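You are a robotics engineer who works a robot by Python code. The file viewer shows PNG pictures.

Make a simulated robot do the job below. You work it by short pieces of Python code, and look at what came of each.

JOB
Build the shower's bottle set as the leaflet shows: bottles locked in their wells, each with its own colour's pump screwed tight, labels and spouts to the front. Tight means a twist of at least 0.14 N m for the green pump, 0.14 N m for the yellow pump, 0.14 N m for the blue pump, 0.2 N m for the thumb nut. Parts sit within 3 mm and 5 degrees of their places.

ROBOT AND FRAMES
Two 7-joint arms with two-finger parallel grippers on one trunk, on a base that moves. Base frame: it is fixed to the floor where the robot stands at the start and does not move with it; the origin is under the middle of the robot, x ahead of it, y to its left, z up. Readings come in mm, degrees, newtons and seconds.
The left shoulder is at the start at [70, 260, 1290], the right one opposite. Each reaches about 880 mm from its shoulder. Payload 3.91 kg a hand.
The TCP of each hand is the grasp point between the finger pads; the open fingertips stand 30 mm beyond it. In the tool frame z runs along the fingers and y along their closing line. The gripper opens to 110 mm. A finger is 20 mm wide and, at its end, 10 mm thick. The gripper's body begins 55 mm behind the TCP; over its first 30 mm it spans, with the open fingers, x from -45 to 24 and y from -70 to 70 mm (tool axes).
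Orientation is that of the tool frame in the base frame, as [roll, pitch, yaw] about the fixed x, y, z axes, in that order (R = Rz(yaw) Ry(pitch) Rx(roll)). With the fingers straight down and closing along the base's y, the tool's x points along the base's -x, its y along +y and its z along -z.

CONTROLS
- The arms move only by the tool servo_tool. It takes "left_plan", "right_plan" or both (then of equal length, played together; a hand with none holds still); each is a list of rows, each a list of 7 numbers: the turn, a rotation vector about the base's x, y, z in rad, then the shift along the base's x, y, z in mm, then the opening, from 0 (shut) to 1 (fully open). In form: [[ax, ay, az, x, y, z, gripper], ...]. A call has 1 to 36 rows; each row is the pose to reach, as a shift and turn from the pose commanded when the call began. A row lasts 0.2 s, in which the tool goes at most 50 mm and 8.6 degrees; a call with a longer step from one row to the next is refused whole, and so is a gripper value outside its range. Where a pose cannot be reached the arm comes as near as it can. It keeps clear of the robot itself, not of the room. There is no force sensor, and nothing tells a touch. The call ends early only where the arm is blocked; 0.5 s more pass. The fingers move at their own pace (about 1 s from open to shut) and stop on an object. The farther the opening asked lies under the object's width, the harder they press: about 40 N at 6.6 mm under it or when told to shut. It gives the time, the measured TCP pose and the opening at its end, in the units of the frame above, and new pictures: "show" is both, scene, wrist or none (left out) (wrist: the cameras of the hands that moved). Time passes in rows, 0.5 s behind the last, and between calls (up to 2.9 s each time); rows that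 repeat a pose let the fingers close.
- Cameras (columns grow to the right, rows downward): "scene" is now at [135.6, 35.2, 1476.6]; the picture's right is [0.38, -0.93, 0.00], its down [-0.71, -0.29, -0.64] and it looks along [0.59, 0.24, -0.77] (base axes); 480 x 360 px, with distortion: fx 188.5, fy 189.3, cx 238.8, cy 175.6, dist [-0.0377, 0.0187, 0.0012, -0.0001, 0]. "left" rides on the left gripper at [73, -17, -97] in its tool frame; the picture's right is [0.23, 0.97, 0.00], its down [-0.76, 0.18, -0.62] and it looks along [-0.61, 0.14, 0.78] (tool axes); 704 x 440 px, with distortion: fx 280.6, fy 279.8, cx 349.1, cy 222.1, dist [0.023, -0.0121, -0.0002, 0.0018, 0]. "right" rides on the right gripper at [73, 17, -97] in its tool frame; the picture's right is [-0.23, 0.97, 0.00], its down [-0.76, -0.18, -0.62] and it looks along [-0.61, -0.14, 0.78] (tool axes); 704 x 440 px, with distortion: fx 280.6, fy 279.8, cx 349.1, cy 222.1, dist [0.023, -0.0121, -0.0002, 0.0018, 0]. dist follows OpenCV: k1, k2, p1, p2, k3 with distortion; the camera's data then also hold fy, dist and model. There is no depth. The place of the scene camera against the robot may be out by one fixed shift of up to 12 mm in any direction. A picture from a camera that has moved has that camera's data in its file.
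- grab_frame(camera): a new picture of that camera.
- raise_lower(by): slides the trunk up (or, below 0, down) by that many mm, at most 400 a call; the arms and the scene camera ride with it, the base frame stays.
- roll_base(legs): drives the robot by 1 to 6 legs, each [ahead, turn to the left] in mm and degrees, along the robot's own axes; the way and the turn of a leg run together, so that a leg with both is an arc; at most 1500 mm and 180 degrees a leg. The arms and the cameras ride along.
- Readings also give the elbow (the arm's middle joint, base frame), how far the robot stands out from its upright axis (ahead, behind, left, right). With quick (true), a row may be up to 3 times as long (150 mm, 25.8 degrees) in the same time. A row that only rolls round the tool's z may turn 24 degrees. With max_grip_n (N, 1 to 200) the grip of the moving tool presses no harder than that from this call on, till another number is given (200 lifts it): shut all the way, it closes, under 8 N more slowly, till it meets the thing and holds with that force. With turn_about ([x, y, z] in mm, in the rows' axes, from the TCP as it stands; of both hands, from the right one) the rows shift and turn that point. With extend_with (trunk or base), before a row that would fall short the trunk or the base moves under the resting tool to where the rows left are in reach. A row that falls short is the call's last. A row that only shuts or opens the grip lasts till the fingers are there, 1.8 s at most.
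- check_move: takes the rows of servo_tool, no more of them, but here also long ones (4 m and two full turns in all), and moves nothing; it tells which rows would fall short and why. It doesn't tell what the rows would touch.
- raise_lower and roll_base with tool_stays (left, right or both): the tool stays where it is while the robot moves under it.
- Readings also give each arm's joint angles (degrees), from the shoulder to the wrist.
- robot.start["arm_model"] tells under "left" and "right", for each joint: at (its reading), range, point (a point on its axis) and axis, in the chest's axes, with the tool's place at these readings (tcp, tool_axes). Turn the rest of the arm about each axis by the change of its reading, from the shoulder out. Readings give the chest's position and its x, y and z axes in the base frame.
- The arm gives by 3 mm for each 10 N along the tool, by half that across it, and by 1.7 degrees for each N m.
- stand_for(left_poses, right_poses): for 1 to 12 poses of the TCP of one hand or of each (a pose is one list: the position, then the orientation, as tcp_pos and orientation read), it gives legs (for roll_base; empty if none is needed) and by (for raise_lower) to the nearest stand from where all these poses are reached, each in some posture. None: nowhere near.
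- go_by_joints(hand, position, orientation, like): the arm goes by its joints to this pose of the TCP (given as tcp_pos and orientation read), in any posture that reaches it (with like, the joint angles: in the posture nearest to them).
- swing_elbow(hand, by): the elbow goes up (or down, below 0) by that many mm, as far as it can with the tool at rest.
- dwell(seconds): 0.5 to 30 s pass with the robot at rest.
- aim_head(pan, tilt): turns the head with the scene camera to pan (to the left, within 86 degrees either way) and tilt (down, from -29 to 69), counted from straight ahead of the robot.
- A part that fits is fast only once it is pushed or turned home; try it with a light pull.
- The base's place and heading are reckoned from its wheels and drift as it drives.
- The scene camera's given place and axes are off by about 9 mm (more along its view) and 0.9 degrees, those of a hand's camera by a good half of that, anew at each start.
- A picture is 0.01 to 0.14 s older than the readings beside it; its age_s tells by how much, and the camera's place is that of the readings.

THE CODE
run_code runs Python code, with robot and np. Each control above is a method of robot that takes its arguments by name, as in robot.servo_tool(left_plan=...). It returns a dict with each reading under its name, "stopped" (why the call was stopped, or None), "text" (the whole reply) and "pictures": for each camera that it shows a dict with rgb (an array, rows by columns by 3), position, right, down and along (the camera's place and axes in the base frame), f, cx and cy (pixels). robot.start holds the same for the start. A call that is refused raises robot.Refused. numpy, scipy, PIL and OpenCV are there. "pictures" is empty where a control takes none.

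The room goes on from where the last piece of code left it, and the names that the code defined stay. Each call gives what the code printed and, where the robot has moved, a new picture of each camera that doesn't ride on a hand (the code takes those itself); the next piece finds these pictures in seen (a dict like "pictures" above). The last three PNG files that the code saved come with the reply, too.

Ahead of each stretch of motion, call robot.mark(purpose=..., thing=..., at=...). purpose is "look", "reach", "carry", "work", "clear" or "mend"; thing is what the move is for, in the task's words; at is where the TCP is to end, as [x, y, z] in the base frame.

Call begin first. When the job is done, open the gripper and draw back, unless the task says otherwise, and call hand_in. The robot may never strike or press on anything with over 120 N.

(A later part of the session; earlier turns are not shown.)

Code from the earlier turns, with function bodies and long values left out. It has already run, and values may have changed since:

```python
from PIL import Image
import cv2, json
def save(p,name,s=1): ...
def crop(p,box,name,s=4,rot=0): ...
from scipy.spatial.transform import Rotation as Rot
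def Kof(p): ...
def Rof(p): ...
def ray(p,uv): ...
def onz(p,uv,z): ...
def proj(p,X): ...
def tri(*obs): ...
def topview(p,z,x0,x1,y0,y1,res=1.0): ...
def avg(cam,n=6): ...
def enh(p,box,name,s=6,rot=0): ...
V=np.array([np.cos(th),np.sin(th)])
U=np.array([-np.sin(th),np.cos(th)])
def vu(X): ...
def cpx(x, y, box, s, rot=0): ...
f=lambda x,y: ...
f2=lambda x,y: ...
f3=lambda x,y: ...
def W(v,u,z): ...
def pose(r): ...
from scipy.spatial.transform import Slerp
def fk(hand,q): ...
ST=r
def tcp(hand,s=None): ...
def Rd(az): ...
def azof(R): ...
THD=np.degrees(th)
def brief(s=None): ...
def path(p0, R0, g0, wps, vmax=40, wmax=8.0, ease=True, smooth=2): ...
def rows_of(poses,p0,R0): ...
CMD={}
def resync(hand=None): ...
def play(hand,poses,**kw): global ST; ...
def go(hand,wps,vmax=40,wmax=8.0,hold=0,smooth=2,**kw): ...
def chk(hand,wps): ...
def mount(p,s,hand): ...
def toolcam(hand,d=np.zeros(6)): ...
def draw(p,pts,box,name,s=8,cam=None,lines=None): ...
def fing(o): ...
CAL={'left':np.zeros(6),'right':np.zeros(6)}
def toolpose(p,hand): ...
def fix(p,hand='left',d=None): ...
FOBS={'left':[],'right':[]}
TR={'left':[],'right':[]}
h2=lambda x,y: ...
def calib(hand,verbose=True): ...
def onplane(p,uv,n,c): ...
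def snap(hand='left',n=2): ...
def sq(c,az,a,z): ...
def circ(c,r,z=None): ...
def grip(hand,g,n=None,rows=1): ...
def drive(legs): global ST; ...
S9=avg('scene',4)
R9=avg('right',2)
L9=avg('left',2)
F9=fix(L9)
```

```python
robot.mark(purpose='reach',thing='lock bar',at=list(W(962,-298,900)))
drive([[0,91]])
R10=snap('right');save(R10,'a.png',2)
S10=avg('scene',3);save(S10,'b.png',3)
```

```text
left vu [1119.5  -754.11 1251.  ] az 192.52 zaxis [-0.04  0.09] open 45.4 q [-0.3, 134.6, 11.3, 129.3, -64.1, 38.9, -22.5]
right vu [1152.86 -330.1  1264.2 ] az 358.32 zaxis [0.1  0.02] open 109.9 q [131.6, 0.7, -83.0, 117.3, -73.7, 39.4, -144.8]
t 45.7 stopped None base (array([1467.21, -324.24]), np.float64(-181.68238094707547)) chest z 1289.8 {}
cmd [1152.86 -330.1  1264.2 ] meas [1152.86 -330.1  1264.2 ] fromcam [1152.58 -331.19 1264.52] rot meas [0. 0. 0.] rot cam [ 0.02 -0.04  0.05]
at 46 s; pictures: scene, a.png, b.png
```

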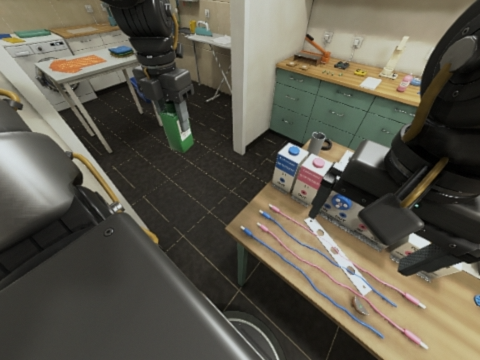

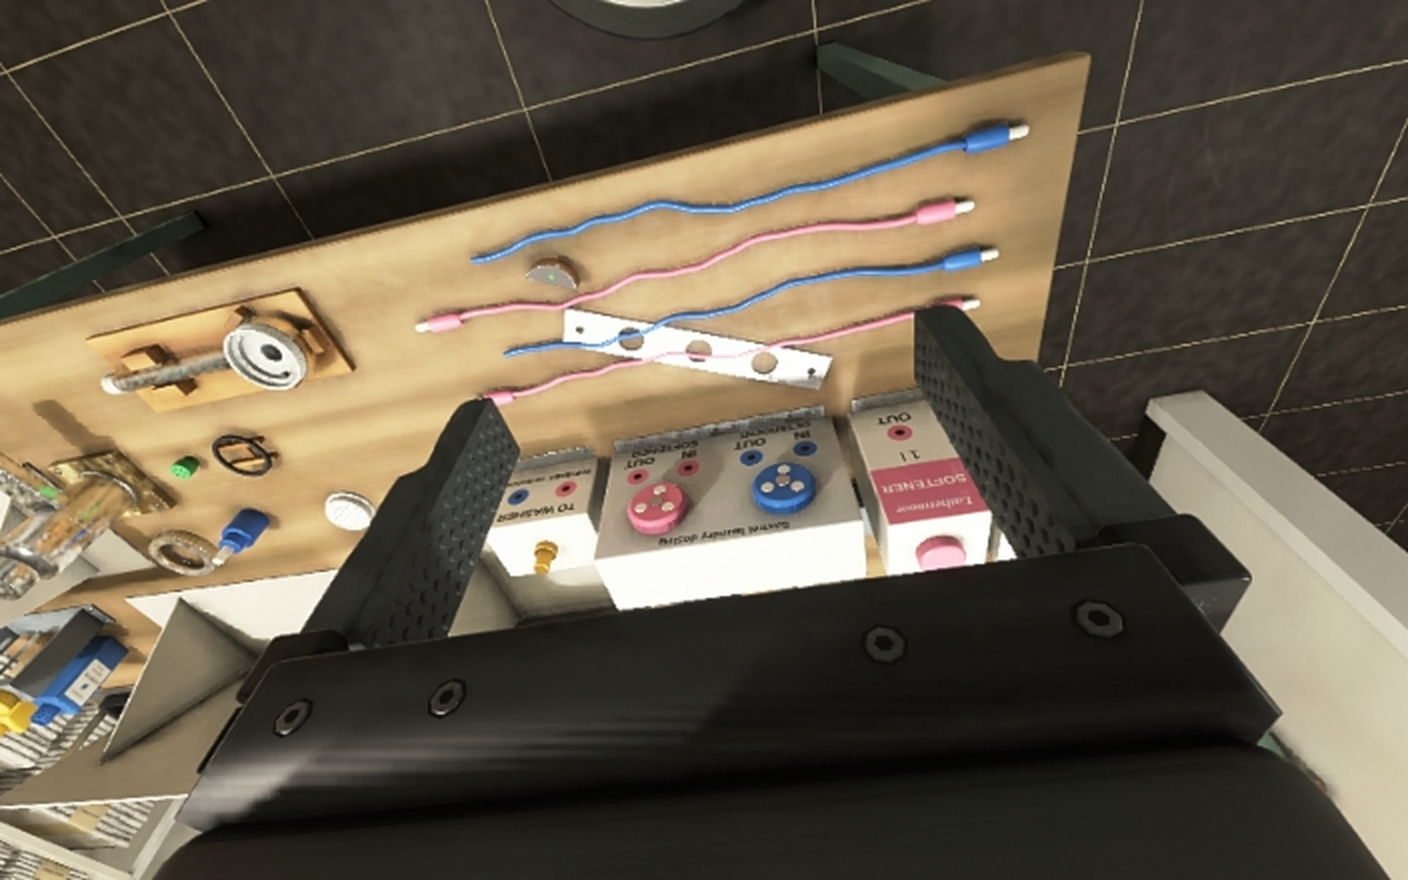

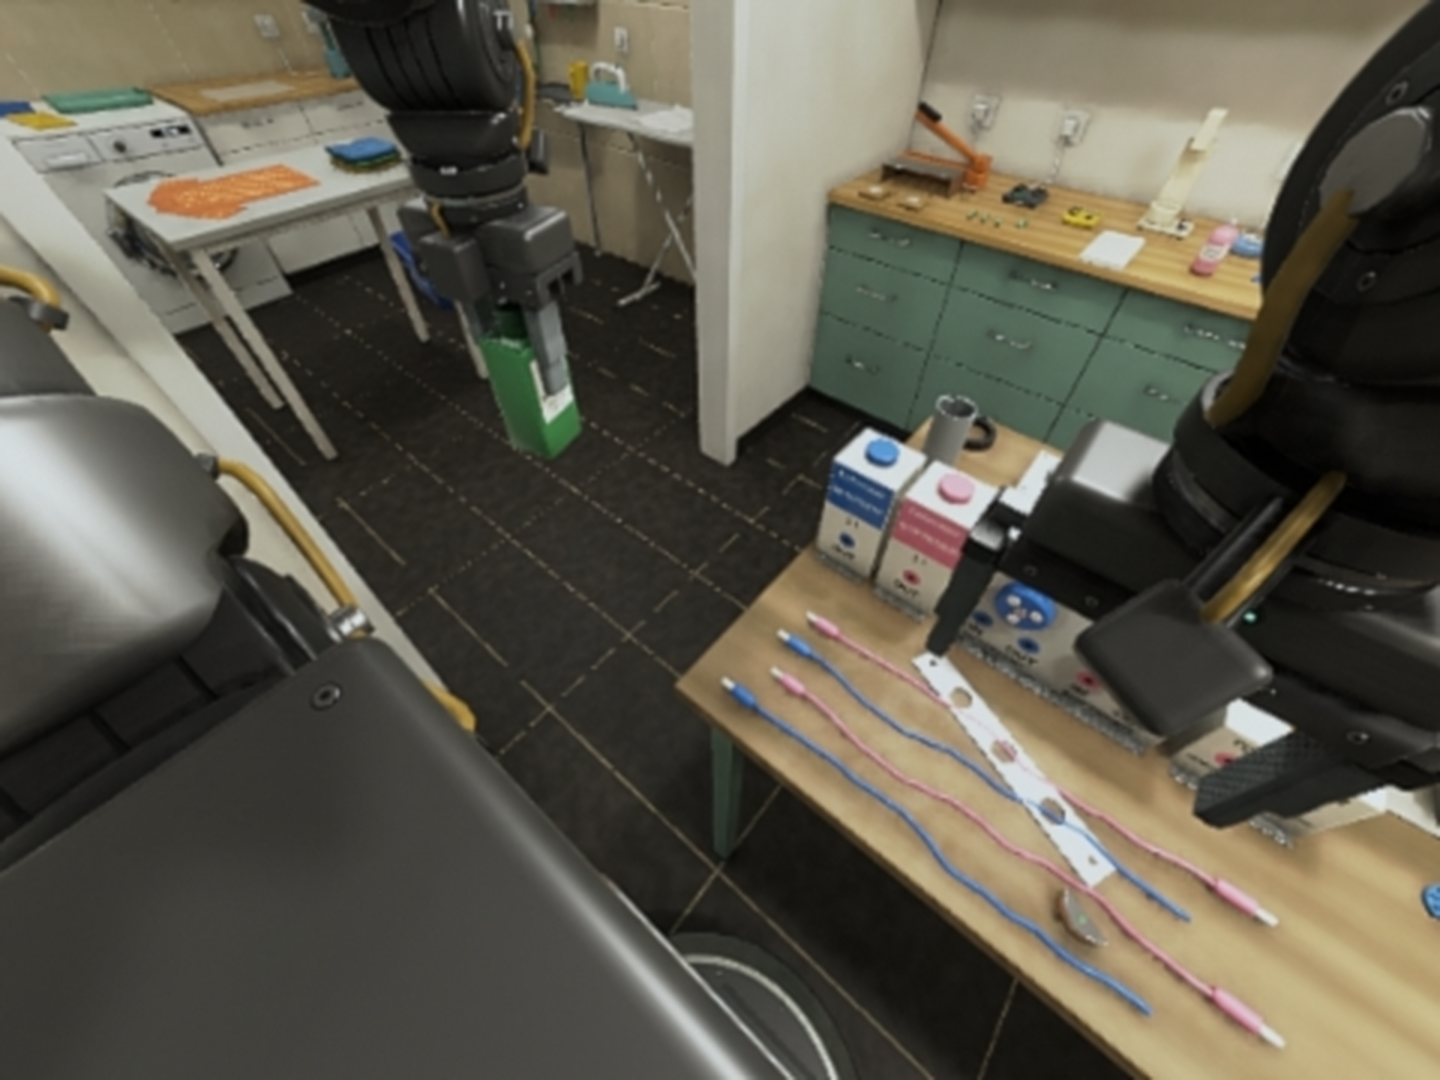

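```python
Br=(260,135,430,215);crop(R10,Br,'a.png',9)
Bf=(200,135,500,290)
draw(R10,[],Bf,'b.png',5,toolcam('right'),fing(109.9))
def topvu(p,z,v0,v1,u0,u1,res=0.5,grid=50):
    # picture right = -u, up = +v
    vs=np.arange(v1,v0,-res);us=np.arange(u1,u0,-res)
    UU,VV=np.meshgrid(us,vs)
    pts=np.stack([VV.ravel()*V[0]+UU.ravel()*U[0],VV.ravel()*V[1]+UU.ravel()*U[1],np.full(UU.size,z)],1)
    Xc=(pts-p['position'])@Rof(p)
    x=Xc[:,0]/Xc[:,2];y=Xc[:,1]/Xc[:,2];r2=x*x+y*y
    k1,k2,p1,p2,k3=p['dist'];f=1+k1*r2+k2*r2*r2
    u=(x*f+2*p1*x*y+p2*(r2+2*x*x))*p['f']+p['cx'];v=(y*f+p1*(r2+2*y*y)+2*p2*x*y)*p['fy']+p['cy']
    u[(Xc[:,2]<=0)|(r2>3.5)]=-10
    im=cv2.remap(p['rgb'],u.reshape(UU.shape).astype('f4'),v.reshape(UU.shape).astype('f4'),cv2.INTER_CUBIC)
    if grid:
        for a in range(int(np.ceil(v0/grid)*grid),int(v1),grid):
            for b in range(int(np.ceil(u0/grid)*grid),int(u1),grid):
                cv2.drawMarker(im,(int(round((u1-b)/res)),int(round((v1-a)/res))),(255,0,0),cv2.MARKER_CROSS,7,1)
            cv2.putText(im,str(a),(2,int((v1-a)/res)+4),0,.45,(255,0,0),1)
        for b in range(int(np.ceil(u0/grid)*grid),int(u1),grid): cv2.putText(im,str(b),(int((u1-b)/res)-15,12),0,.45,(255,0,0),1)
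    return im
Image.fromarray(topvu(R10,858,780,1160,-660,120)).save('c.png')
```

```text
at 46 s; pictures: a.png, b.png, c.png
```

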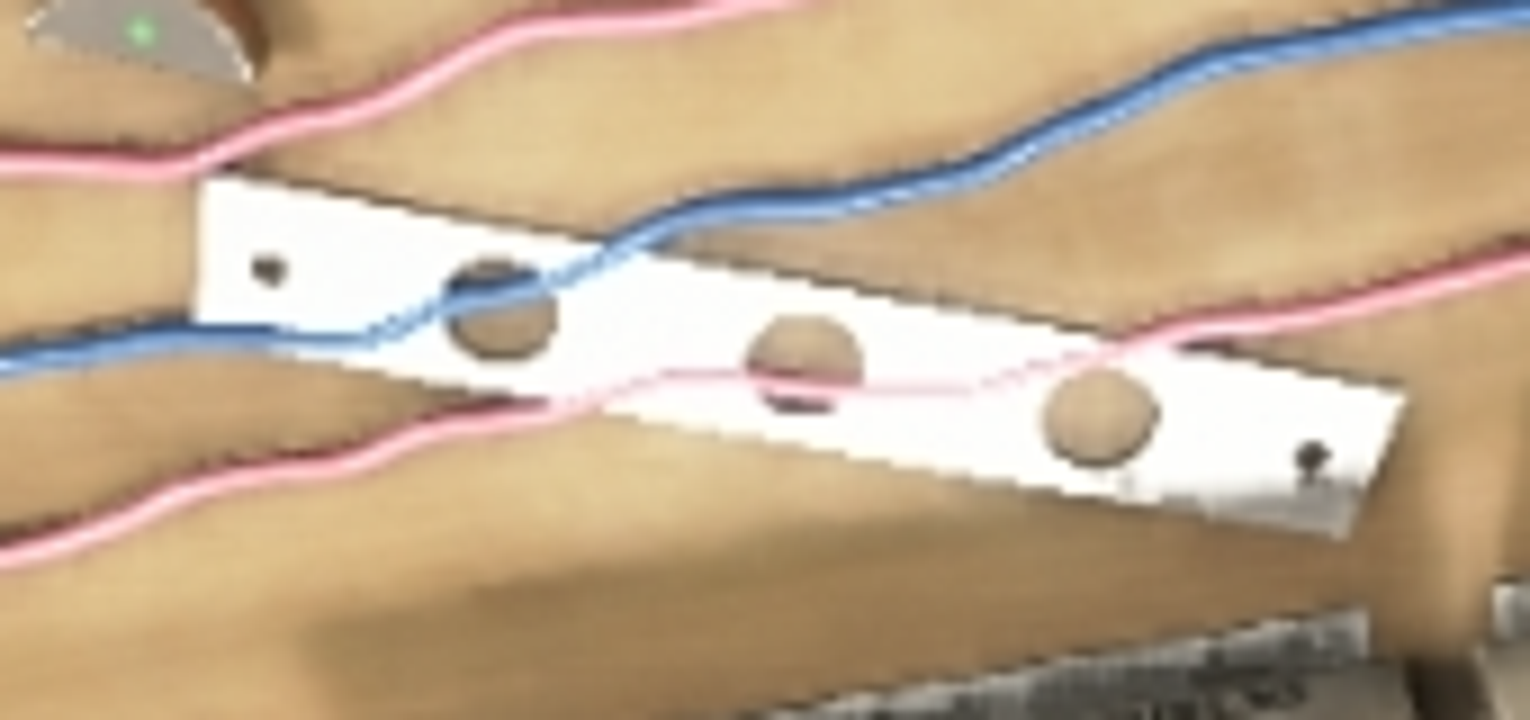

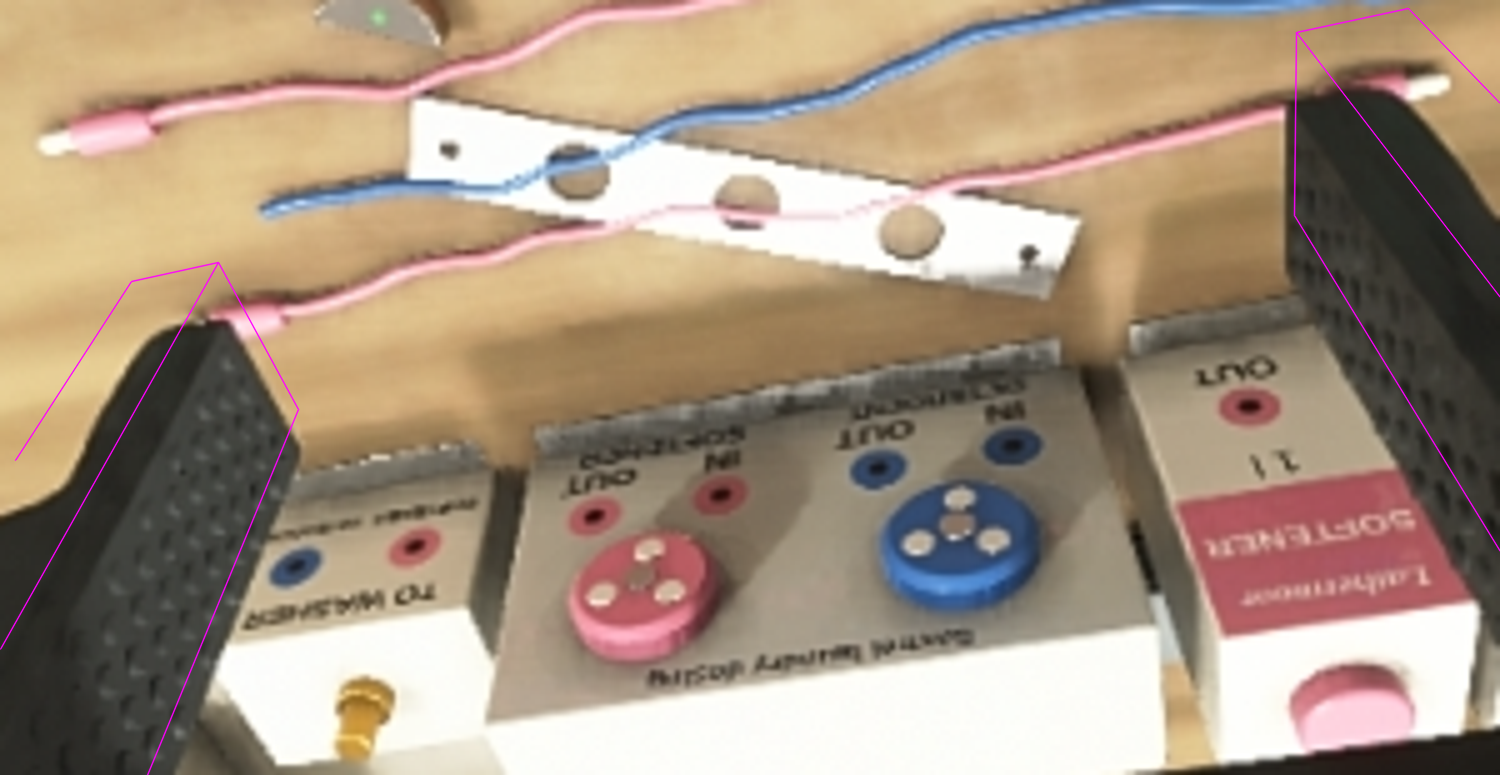

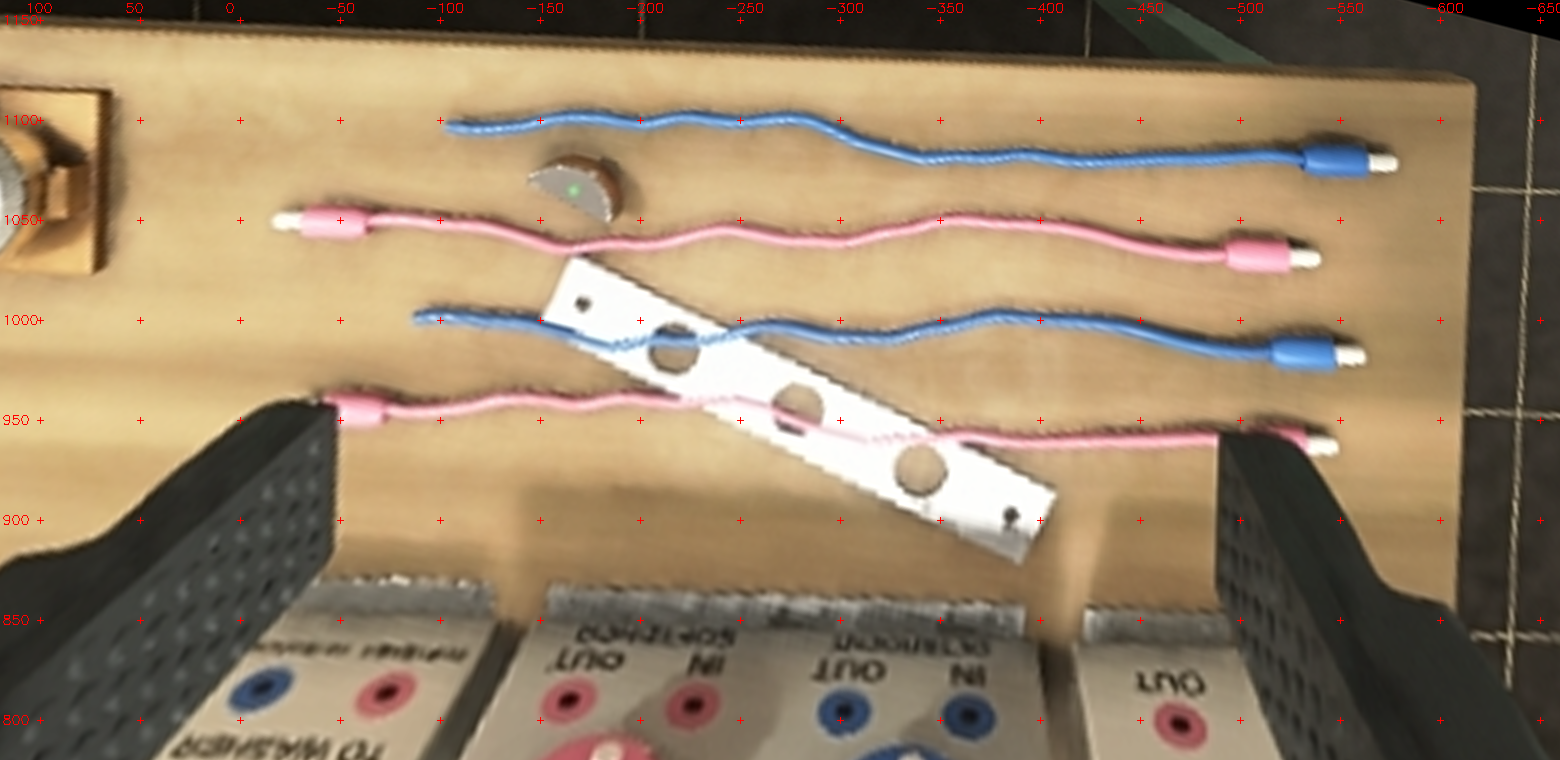

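```python
FOBS['right']+=[(1,-54.95,cpx(222,322,Bf,5)),(-1,-54.95,cpx(300,452,Bf,5)),(1,54.95,cpx(1288,102,Bf,5)),(-1,54.95,cpx(1286,275,Bf,5))]
calib('right')
FR=fix(R10,'right')
hs=[vu(onz(FR,cpx(x,y,Br,9),860)) for x,y in [(268,270),(501,310),(804,364),(1101,416),(1311,456)]]
print(np.array(hs))
d=hs[0]-hs[4];print(np.linalg.norm(d),np.degrees(np.arctan2(d[1],d[0])))
cb=(hs[0]+hs[4])/2;d/=np.linalg.norm(d);g=cb+85*d;print(g)
azb=np.degrees(np.arctan2(d[1],d[0]))+180
wp=[(W(g[0]+30,g[1],1100),Rd(THD+azb+30),.6),(W(g[0],g[1],985),Rd(THD+azb),.46)]
c=chk('right',wp+[(W(g[0],g[1],886),Rd(THD+azb),.46),(W(g[0]+330*d[0],g[1]+330*d[1],940),Rd(THD+azb),.46)])
```

```text
cal [ 5.17  1.5   2.28  0.12  0.1  -0.15  9.68 29.94] sd [1.15 1.41 1.09 0.44 0.5  0.31 0.27 0.7 ]
res [ 1.3  0.4  0.6  0.2  0.2 -0.3 -0.3 -0.1  0.2 -0.7 -0.2  1.3 -0.   0.3  0.  -0.6]
[[1015.65 -173.72  860.  ]
 [ 993.82 -219.53  860.  ]
 [ 964.18 -280.47  860.  ]
 [ 934.45 -341.93  860.  ]
 [ 912.06 -386.24  860.  ]]
236.41895240468045 64.01471473982791
[1001.1  -203.58  860.  ]
every row is in reach
at 46 s; pictures: scene
```

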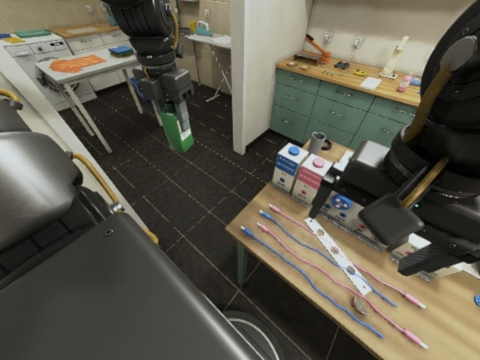

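```python
robot.mark(purpose='reach',thing='lock bar',at=list(W(g[0],g[1],886)))
go('right',[(W(g[0]+20,g[1]-20,1060),Rd(THD+azb+20),.55),(W(g[0],g[1],960),Rd(THD+azb),.47)],vmax=45)
R11=snap('right');brief();save(R11,'a.png',2)
```

```text
cmd [1001.1  -203.58  960.  ] meas [1000.8  -202.64  960.1 ] fromcam [1001.81 -203.27  959.57] rot meas [ 0.19  0.36 -0.3 ] rot cam [ 0.02  0.27 -0.24]
left vu [1119.49 -753.7  1251.1 ] az 192.52 zaxis [-0.04  0.09] open 45.4 q [-0.3, 134.6, 11.3, 129.3, -64.1, 38.9, -22.4]
right vu [1000.8  -202.64  960.1 ] az 243.72 zaxis [-0.36  0.19] open 51.8 q [96.3, 13.6, -114.1, 106.0, -66.8, -0.4, -64.3]
t 49.8 stopped None base (array([1467.21, -324.24]), np.float64(-181.78238094707547)) chest z 1290.1 {}
at 50 s; pictures: scene, a.png
```

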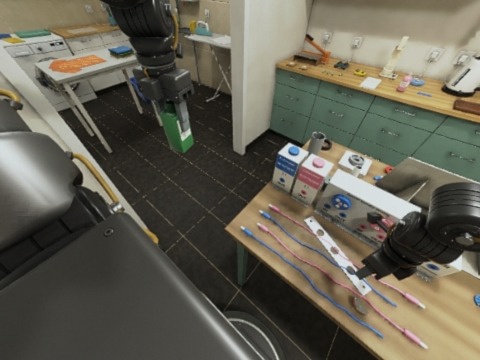

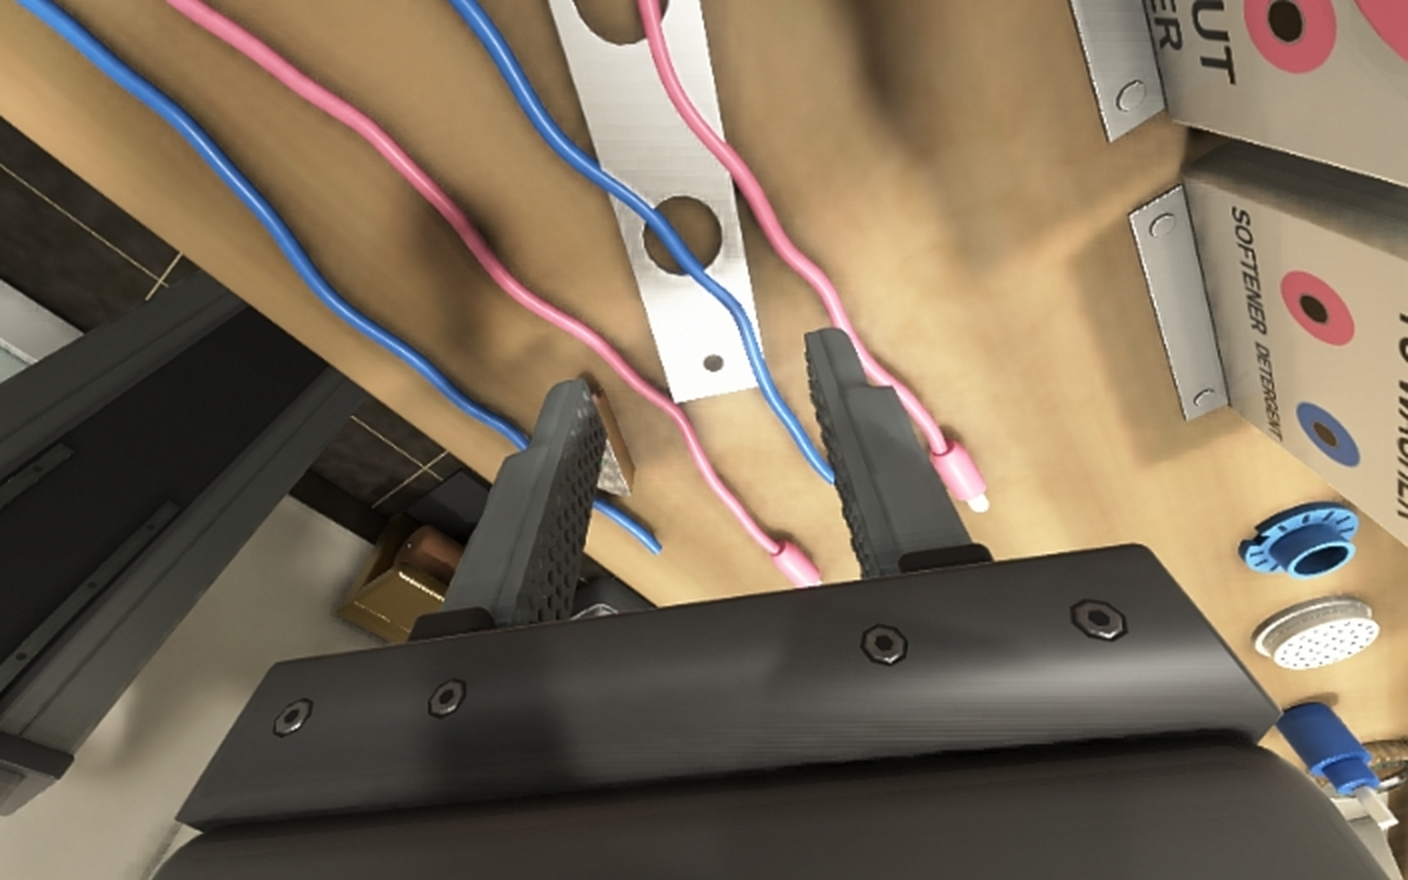

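```python
B11=(270,80,460,260);crop(R11,B11,'a.png',7)
B11b=(520,0,704,260);crop(R11,B11b,'b.png',5)
B10b=(230,195,380,275);crop(R10,B10b,'c.png',10)
```

```text
at 50 s; pictures: a.png, b.png, c.png
```

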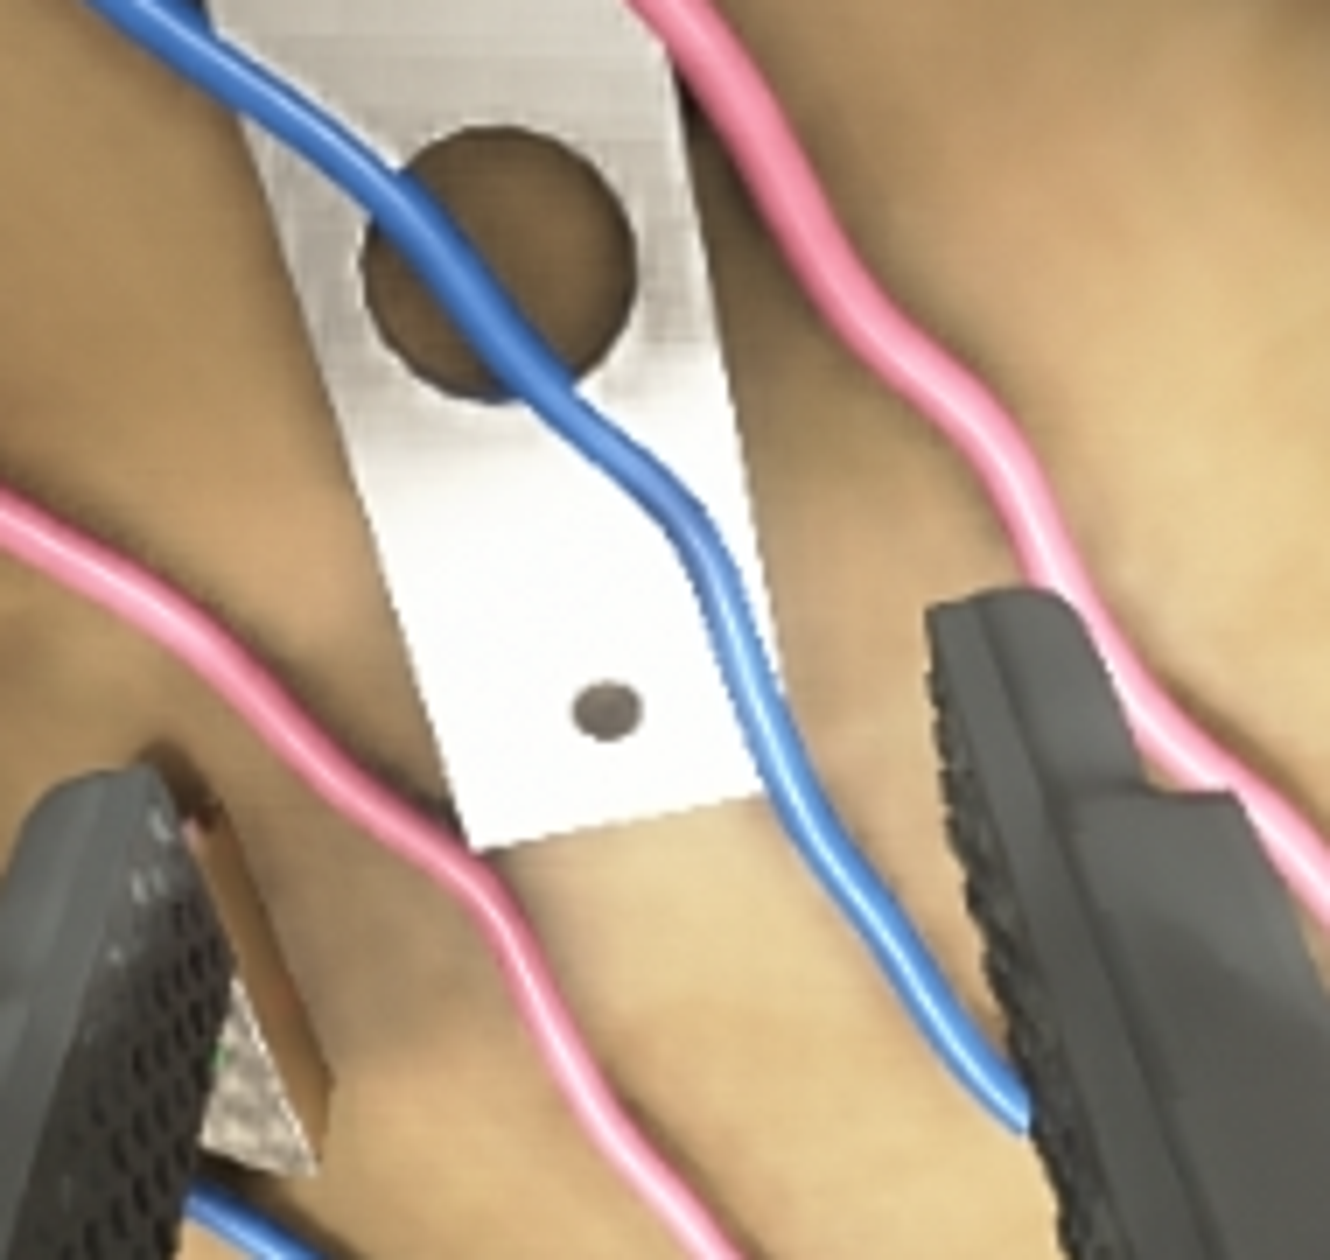

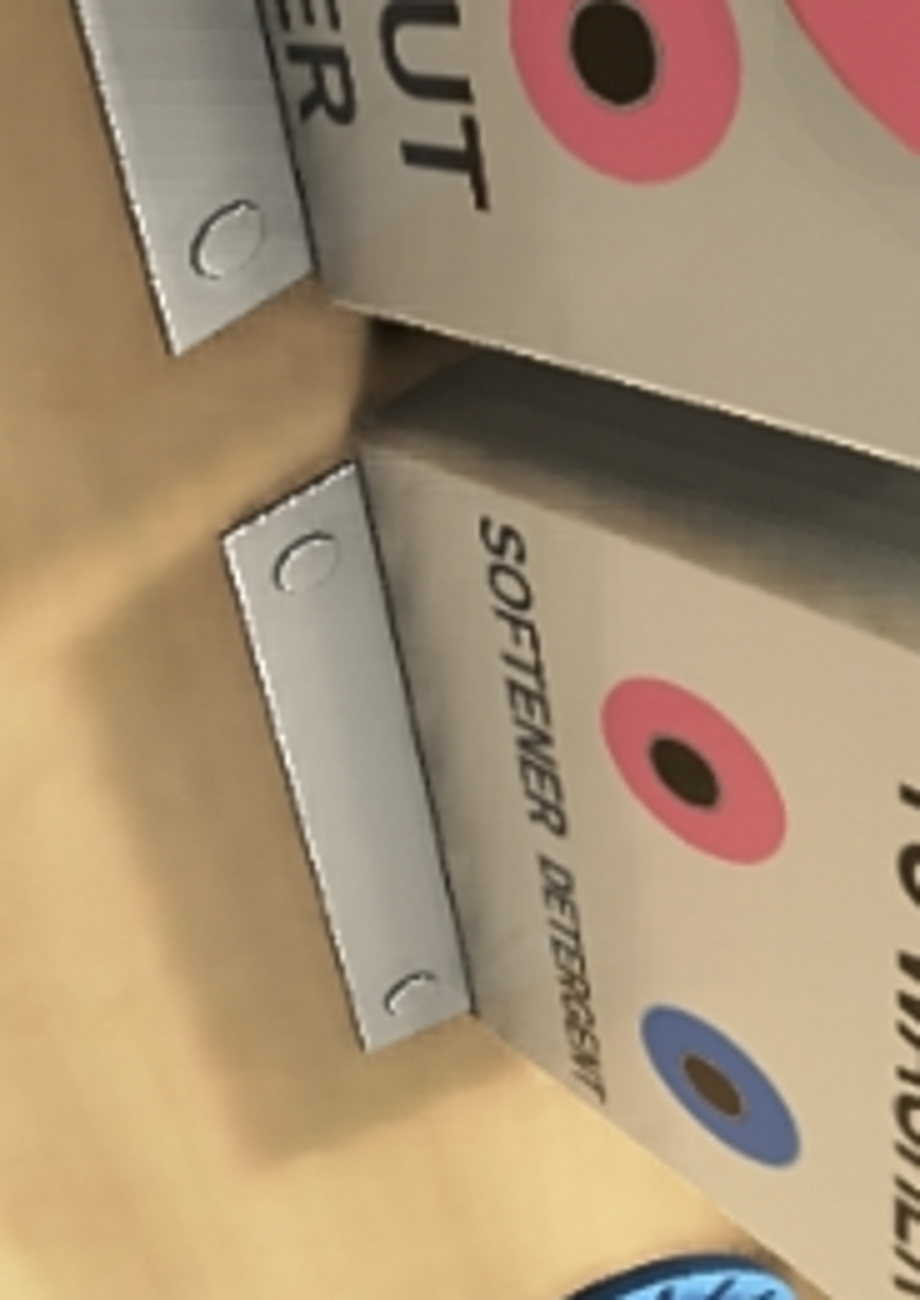

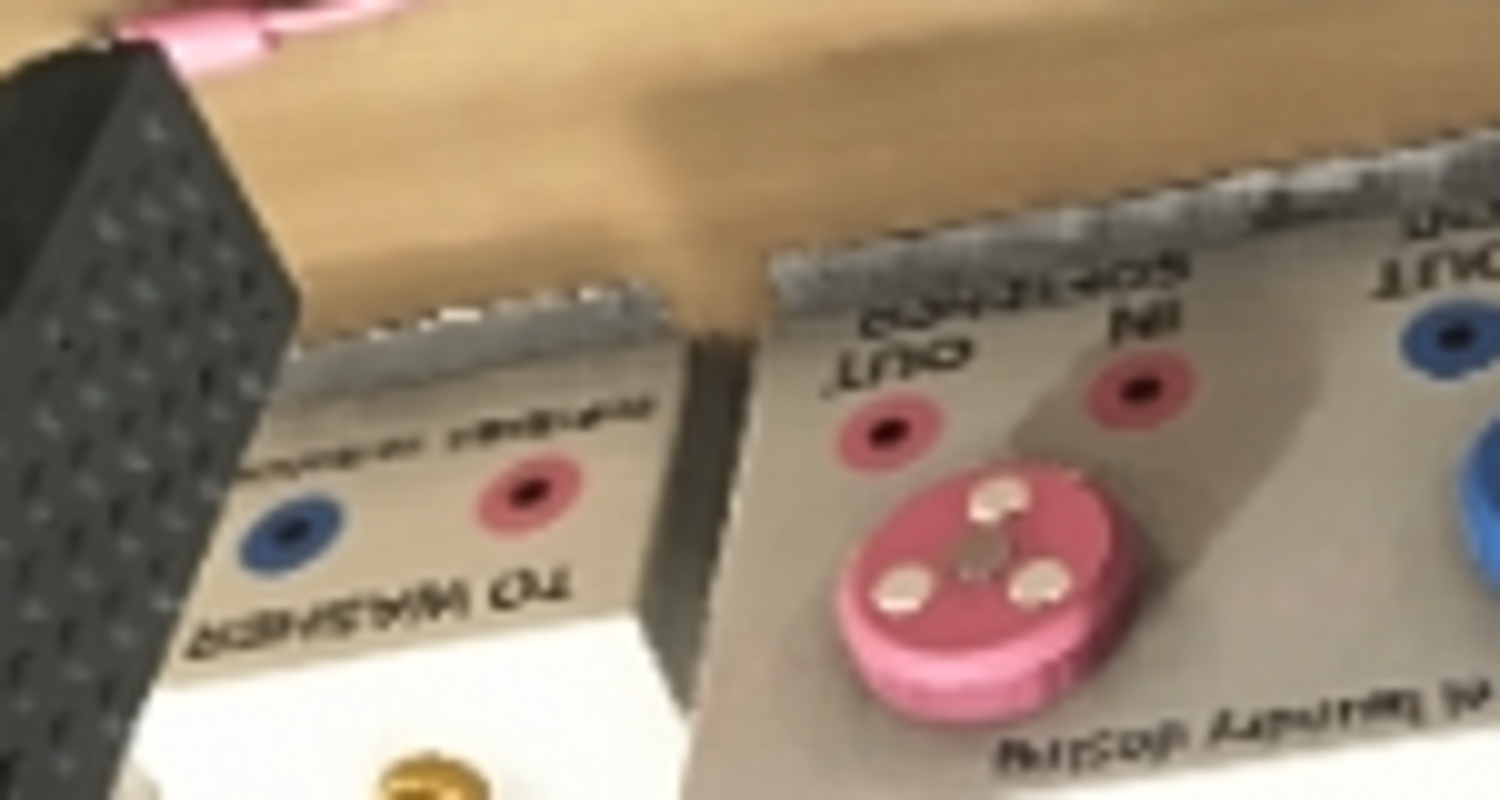

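```python
a=lambda x,y:cpx(x,y,B11,7); b=lambda x,y:cpx(x,y,B11b,5); c_=lambda x,y:cpx(x,y,B10b,10); rr=lambda x,y:cpx(x,y,Br,9)
FOBS['right']+=[(1,25.9,a(925,608)),(1,-25.9,a(152,763))]
TR['right']=[[(R10,rr(268,270)),(R11,a(607,711))],[(R10,rr(501,310)),(R11,a(499,264))],[(R10,rr(201,177)),(R11,a(472,851))],
 [(R10,c_(888,432)),(R11,b(615,45))],[(R10,c_(530,493)),(R11,b(687,772))],[(R10,c_(292,535)),(R11,b(716,1086))],[(R10,c_(770,262)),(R11,b(175,355))],[(R10,c_(657,285)),(R11,b(222,540))],
 [(R10,h2(472,261)),(R11,h2(660,552))]]
calib('right')
F11=fix(R11,'right');FR=fix(R10,'right')
Image.fromarray(topvu(F11,858,930,1070,-300,-100,0.15,10)).save('a.png')
```

```text
cal [ 4.89  1.43  2.42  0.07  0.16 -0.1   9.74 29.94] sd [0.57 0.46 0.85 0.12 0.17 0.21 0.26 0.7 ]
res [ 1.2  0.4  0.6  0.1  0.3 -0.2 -0.3 -0.1 -0.1 -0.6 -0.3  1.7  0.2 -0.1  0.3 -0.6 -8.4  1.6  6.4 -0.8  0.2 -0.1  0.1  0.1 -0.   0.  -0.  -0.   0.6
 -0.3  0.2  0.2 -0.   0.1 -0.  -0.   0.  -0.   0.   0.   0.  -0.3  0.1  0.  -0.2  0.3 -0.1 -0.1  0.  -0.   0.   0.  -0.5  0.5 -0.3 -0.3]
[1017.07 -174.96  861.67]
[ 994.78 -220.01  860.74]
[1040.98 -170.3   862.02]
[ 858.32 -184.75  906.19]
[ 862.04 -103.6   907.12]
[863.81 -47.55 906.65]
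[ 875.91 -158.01  860.25]
[ 878.23 -132.4   862.64]
[1104.9  -108.16  865.02]
at 50 s; pictures: a.png
```

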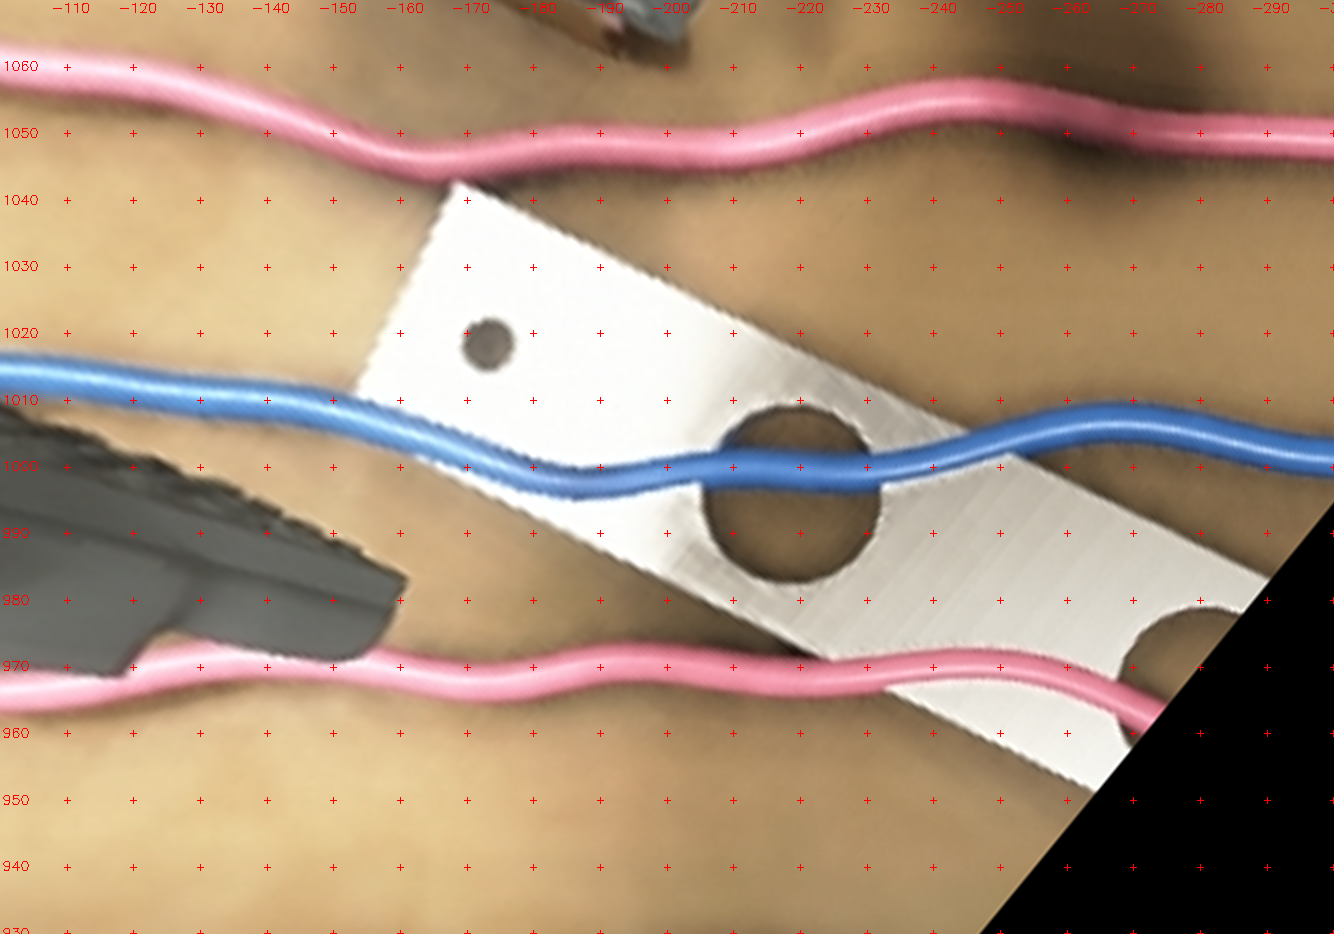

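```python
rr_=robot.grab_frame(camera='right');print(rr_['text'])
R11b=rr_['pictures']['right']
draw(R11b,[],(240,140,480,260),'a.png',6,toolcam('right',CAL['right']),fing(51.8))
```

```text
taken
at 50 s; pictures: a.png
```

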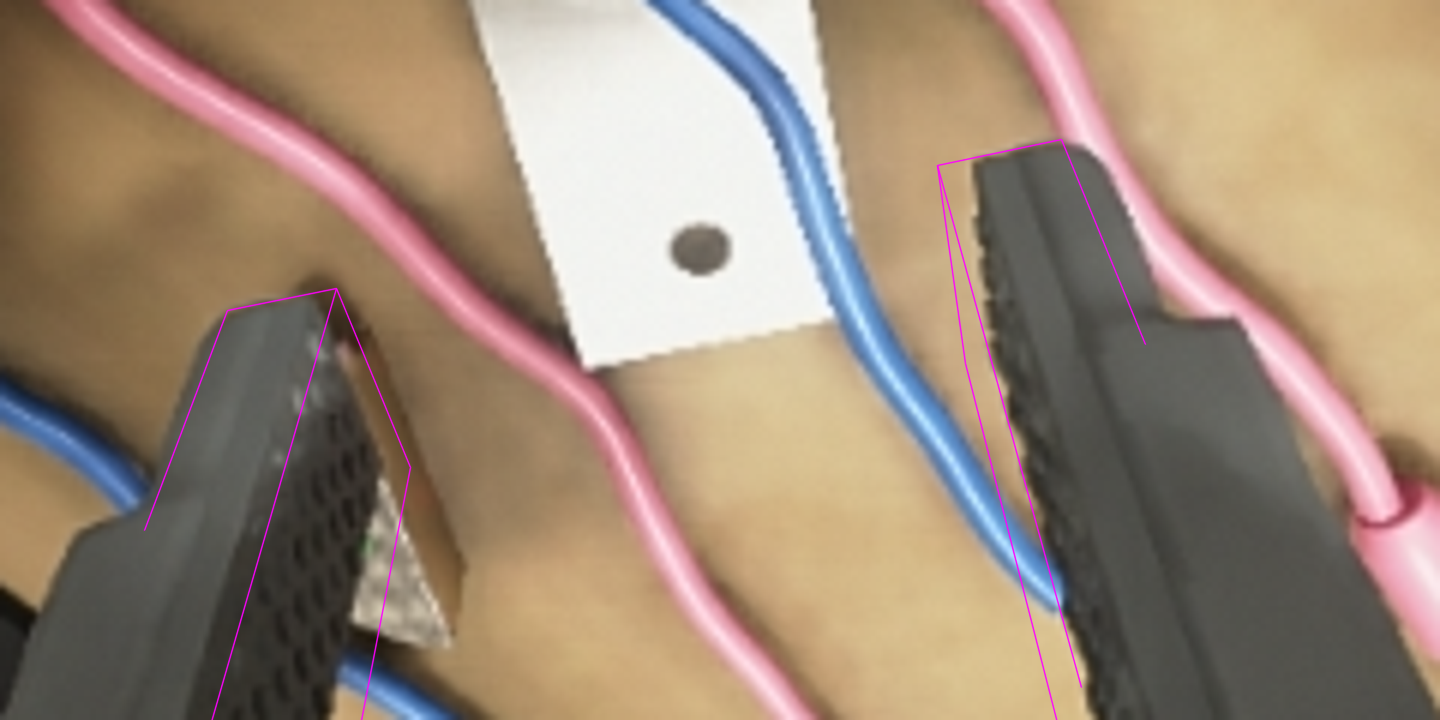

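```python
FOBS['right']=FOBS['right'][:4];calib('right',False);print(CAL['right'])
def path(p0,R0,g0,wps,vmax=40,wmax=8.0,ease=True,smooth=2):
    ps=[p0];Rs=[R0];gs=[g0];ts=[0.]
    for w in wps:
        p,R,g=np.array(w[0],float),w[1],w[2];v=w[3] if len(w)>3 else vmax
        ang=np.degrees(Rot.from_matrix(R@Rs[-1].T).magnitude())
        ts.append(ts[-1]+max(np.linalg.norm(p-ps[-1])/v,ang/wmax,0.3));ps.append(p);Rs.append(R);gs.append(g)
    ts=np.array(ts);ps=np.array(ps);sl=Slerp(ts,Rot.from_matrix(Rs))
    n=int(np.ceil(ts[-1]-1e-6));w=smooth*0.5 if ease else 0
    n2=n+int(np.ceil(w));out=[]
    for k in range(1,n2+1):
        tt=np.clip((k-np.linspace(0,n2-n,9))*ts[-1]/n,0,ts[-1])
        p=np.array([np.interp(tt,ts,ps[:,i]).mean() for i in range(3)])
        g=gs[int(np.clip(np.searchsorted(ts,tt.mean()),1,len(gs)-1))]   # the grip changes in one step per stretch
        out.append((p,sl(tt).mean().as_matrix(),float(g)))
    return out
gv=np.array([1006.5,-195.1]);Rb=Rd(THD+244.0)
robot.mark(purpose='reach',thing='lock bar',at=list(W(*gv,887)))
go('right',[(W(*gv,935),Rb,.41,20),(W(*gv,897),Rb,.41,20),(W(*gv,887),Rb,.41,5)])
R12=snap('right');brief()
crop(R12,(230,90,490,290),'a.png',5)
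```

```text
[ 5.03  1.39  2.17  0.09  0.17 -0.17]
cmd [1006.5 -195.1  887. ] meas [1005.37 -194.32  890.  ] fromcam [1004.52 -195.39  889.81] rot meas [0.05 0.19 0.22] rot cam [0.09 0.15 0.24]
left vu [1122.   -753.43 1250.4 ] az 192.52 zaxis [-0.13  0.05] open 45.4 q [-0.3, 134.5, 11.3, 129.3, -64.0, 38.8, -22.4]
right vu [1005.37 -194.32  890.  ] az 244.22 zaxis [-0.19  0.05] open 45.6 q [88.4, 13.4, -117.7, 100.9, -62.8, -6.7, -69.6]
t 51.4 stopped None base (array([1467.21, -324.24]), np.float64(-181.78238094707547)) chest z 1291.2 {}
at 51 s; pictures: scene, a.png
```

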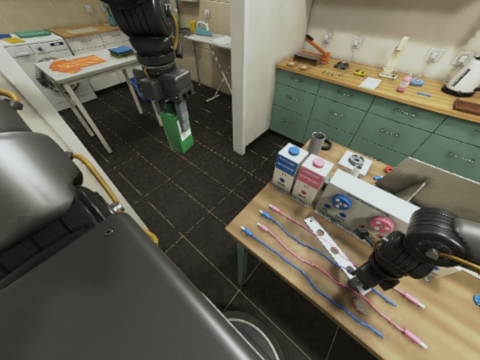

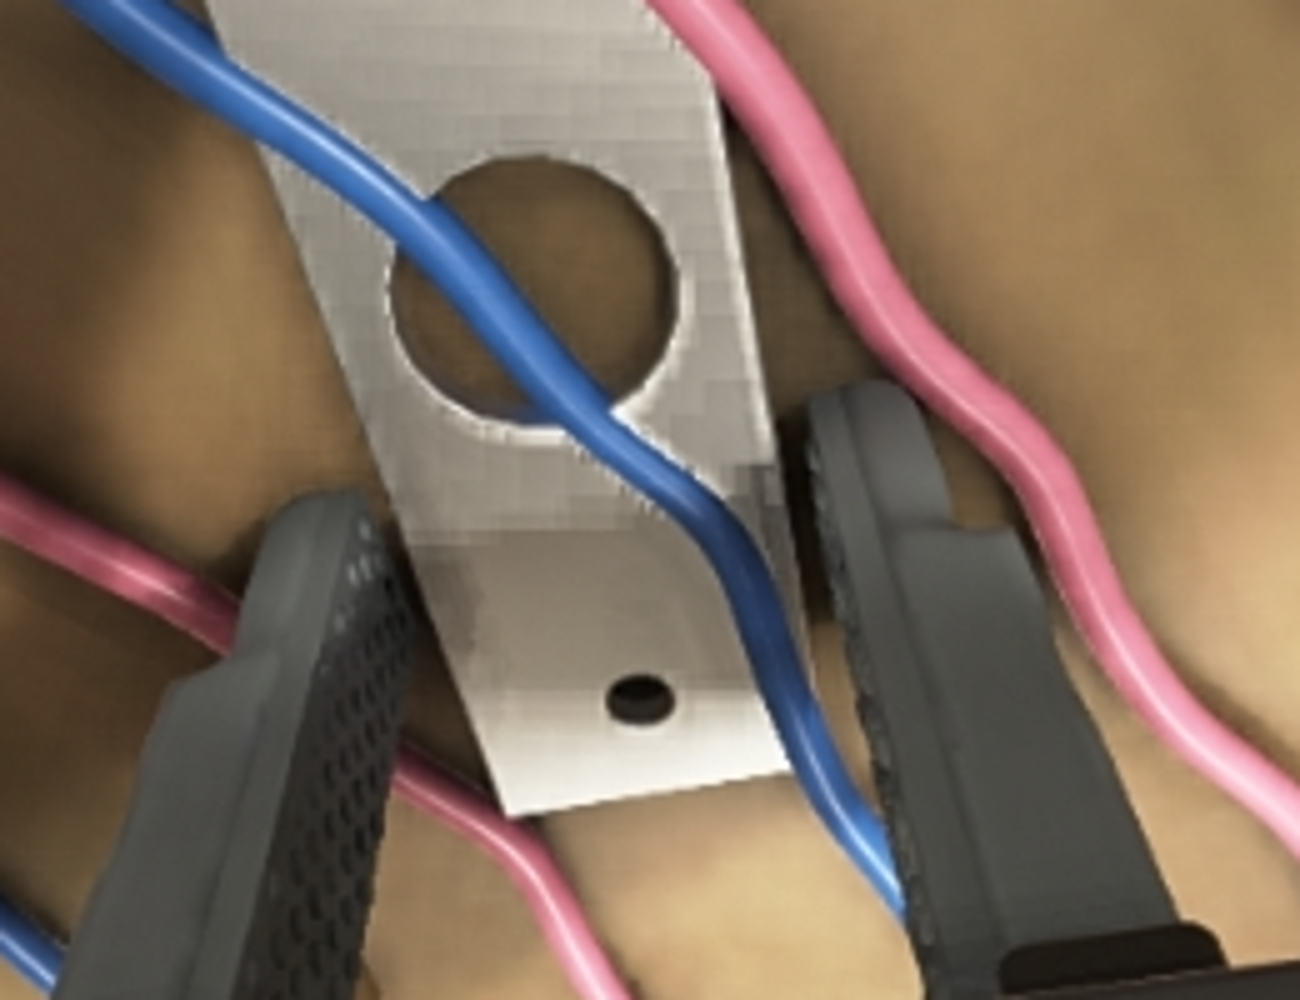

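```python
B12=(230,90,490,290);F12=fix(R12,'right');F11=fix(R11,'right')
e=lambda x,y:cpx(x,y,B12,5)
for n,p,q in [('stud',a(607,711),e(640,700)),('h3',a(499,264),e(534,291)),('corner',a(472,851),e(509,817))]:
    X,er=tri((F11,p),(F12,q));print(n,vu(X),er)
ct=toolcam('right',CAL['right'])
for z in [26,27,28]:
    print(z,[onplane(ct,e(*q),[0,0,1],z) for q in [(640,700),(534,291),(509,817),(262,150),(715,100),(810,670)]])
crop(R12,(290,140,420,260),'a.png',10)
```

```text
stud [1017.03 -173.26  859.26] [1.1, 1.1]
h3 [ 996.04 -217.33  852.14] [1.0, 1.0]
corner [1041.89 -167.97  858.51] [1.0, 1.0]
26 [array([-21.74,  -0.01,  26.  ]), array([27.92,  0.65, 26.  ]), array([-36.27, -19.22,  26.  ]), array([ 45.33, -18.71,  26.  ]), array([40.72, 19.52, 26.  ]), array([-21.69,  19.16,  26.  ])]
27 [array([-22.57,  -0.16,  27.  ]), array([27.51,  0.5 , 27.  ]), array([-37.21, -19.53,  27.  ]), array([ 45.06, -19.02,  27.  ]), array([40.41, 19.53, 27.  ]), array([-22.52,  19.16,  27.  ])]
28 [array([-23.39,  -0.31,  28.  ]), array([27.09,  0.35, 28.  ]), array([-38.16, -19.84,  28.  ]), array([ 44.79, -19.33,  28.  ]), array([40.1 , 19.54, 28.  ]), array([-23.34,  19.17,  28.  ])]
at 51 s; pictures: a.png
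```

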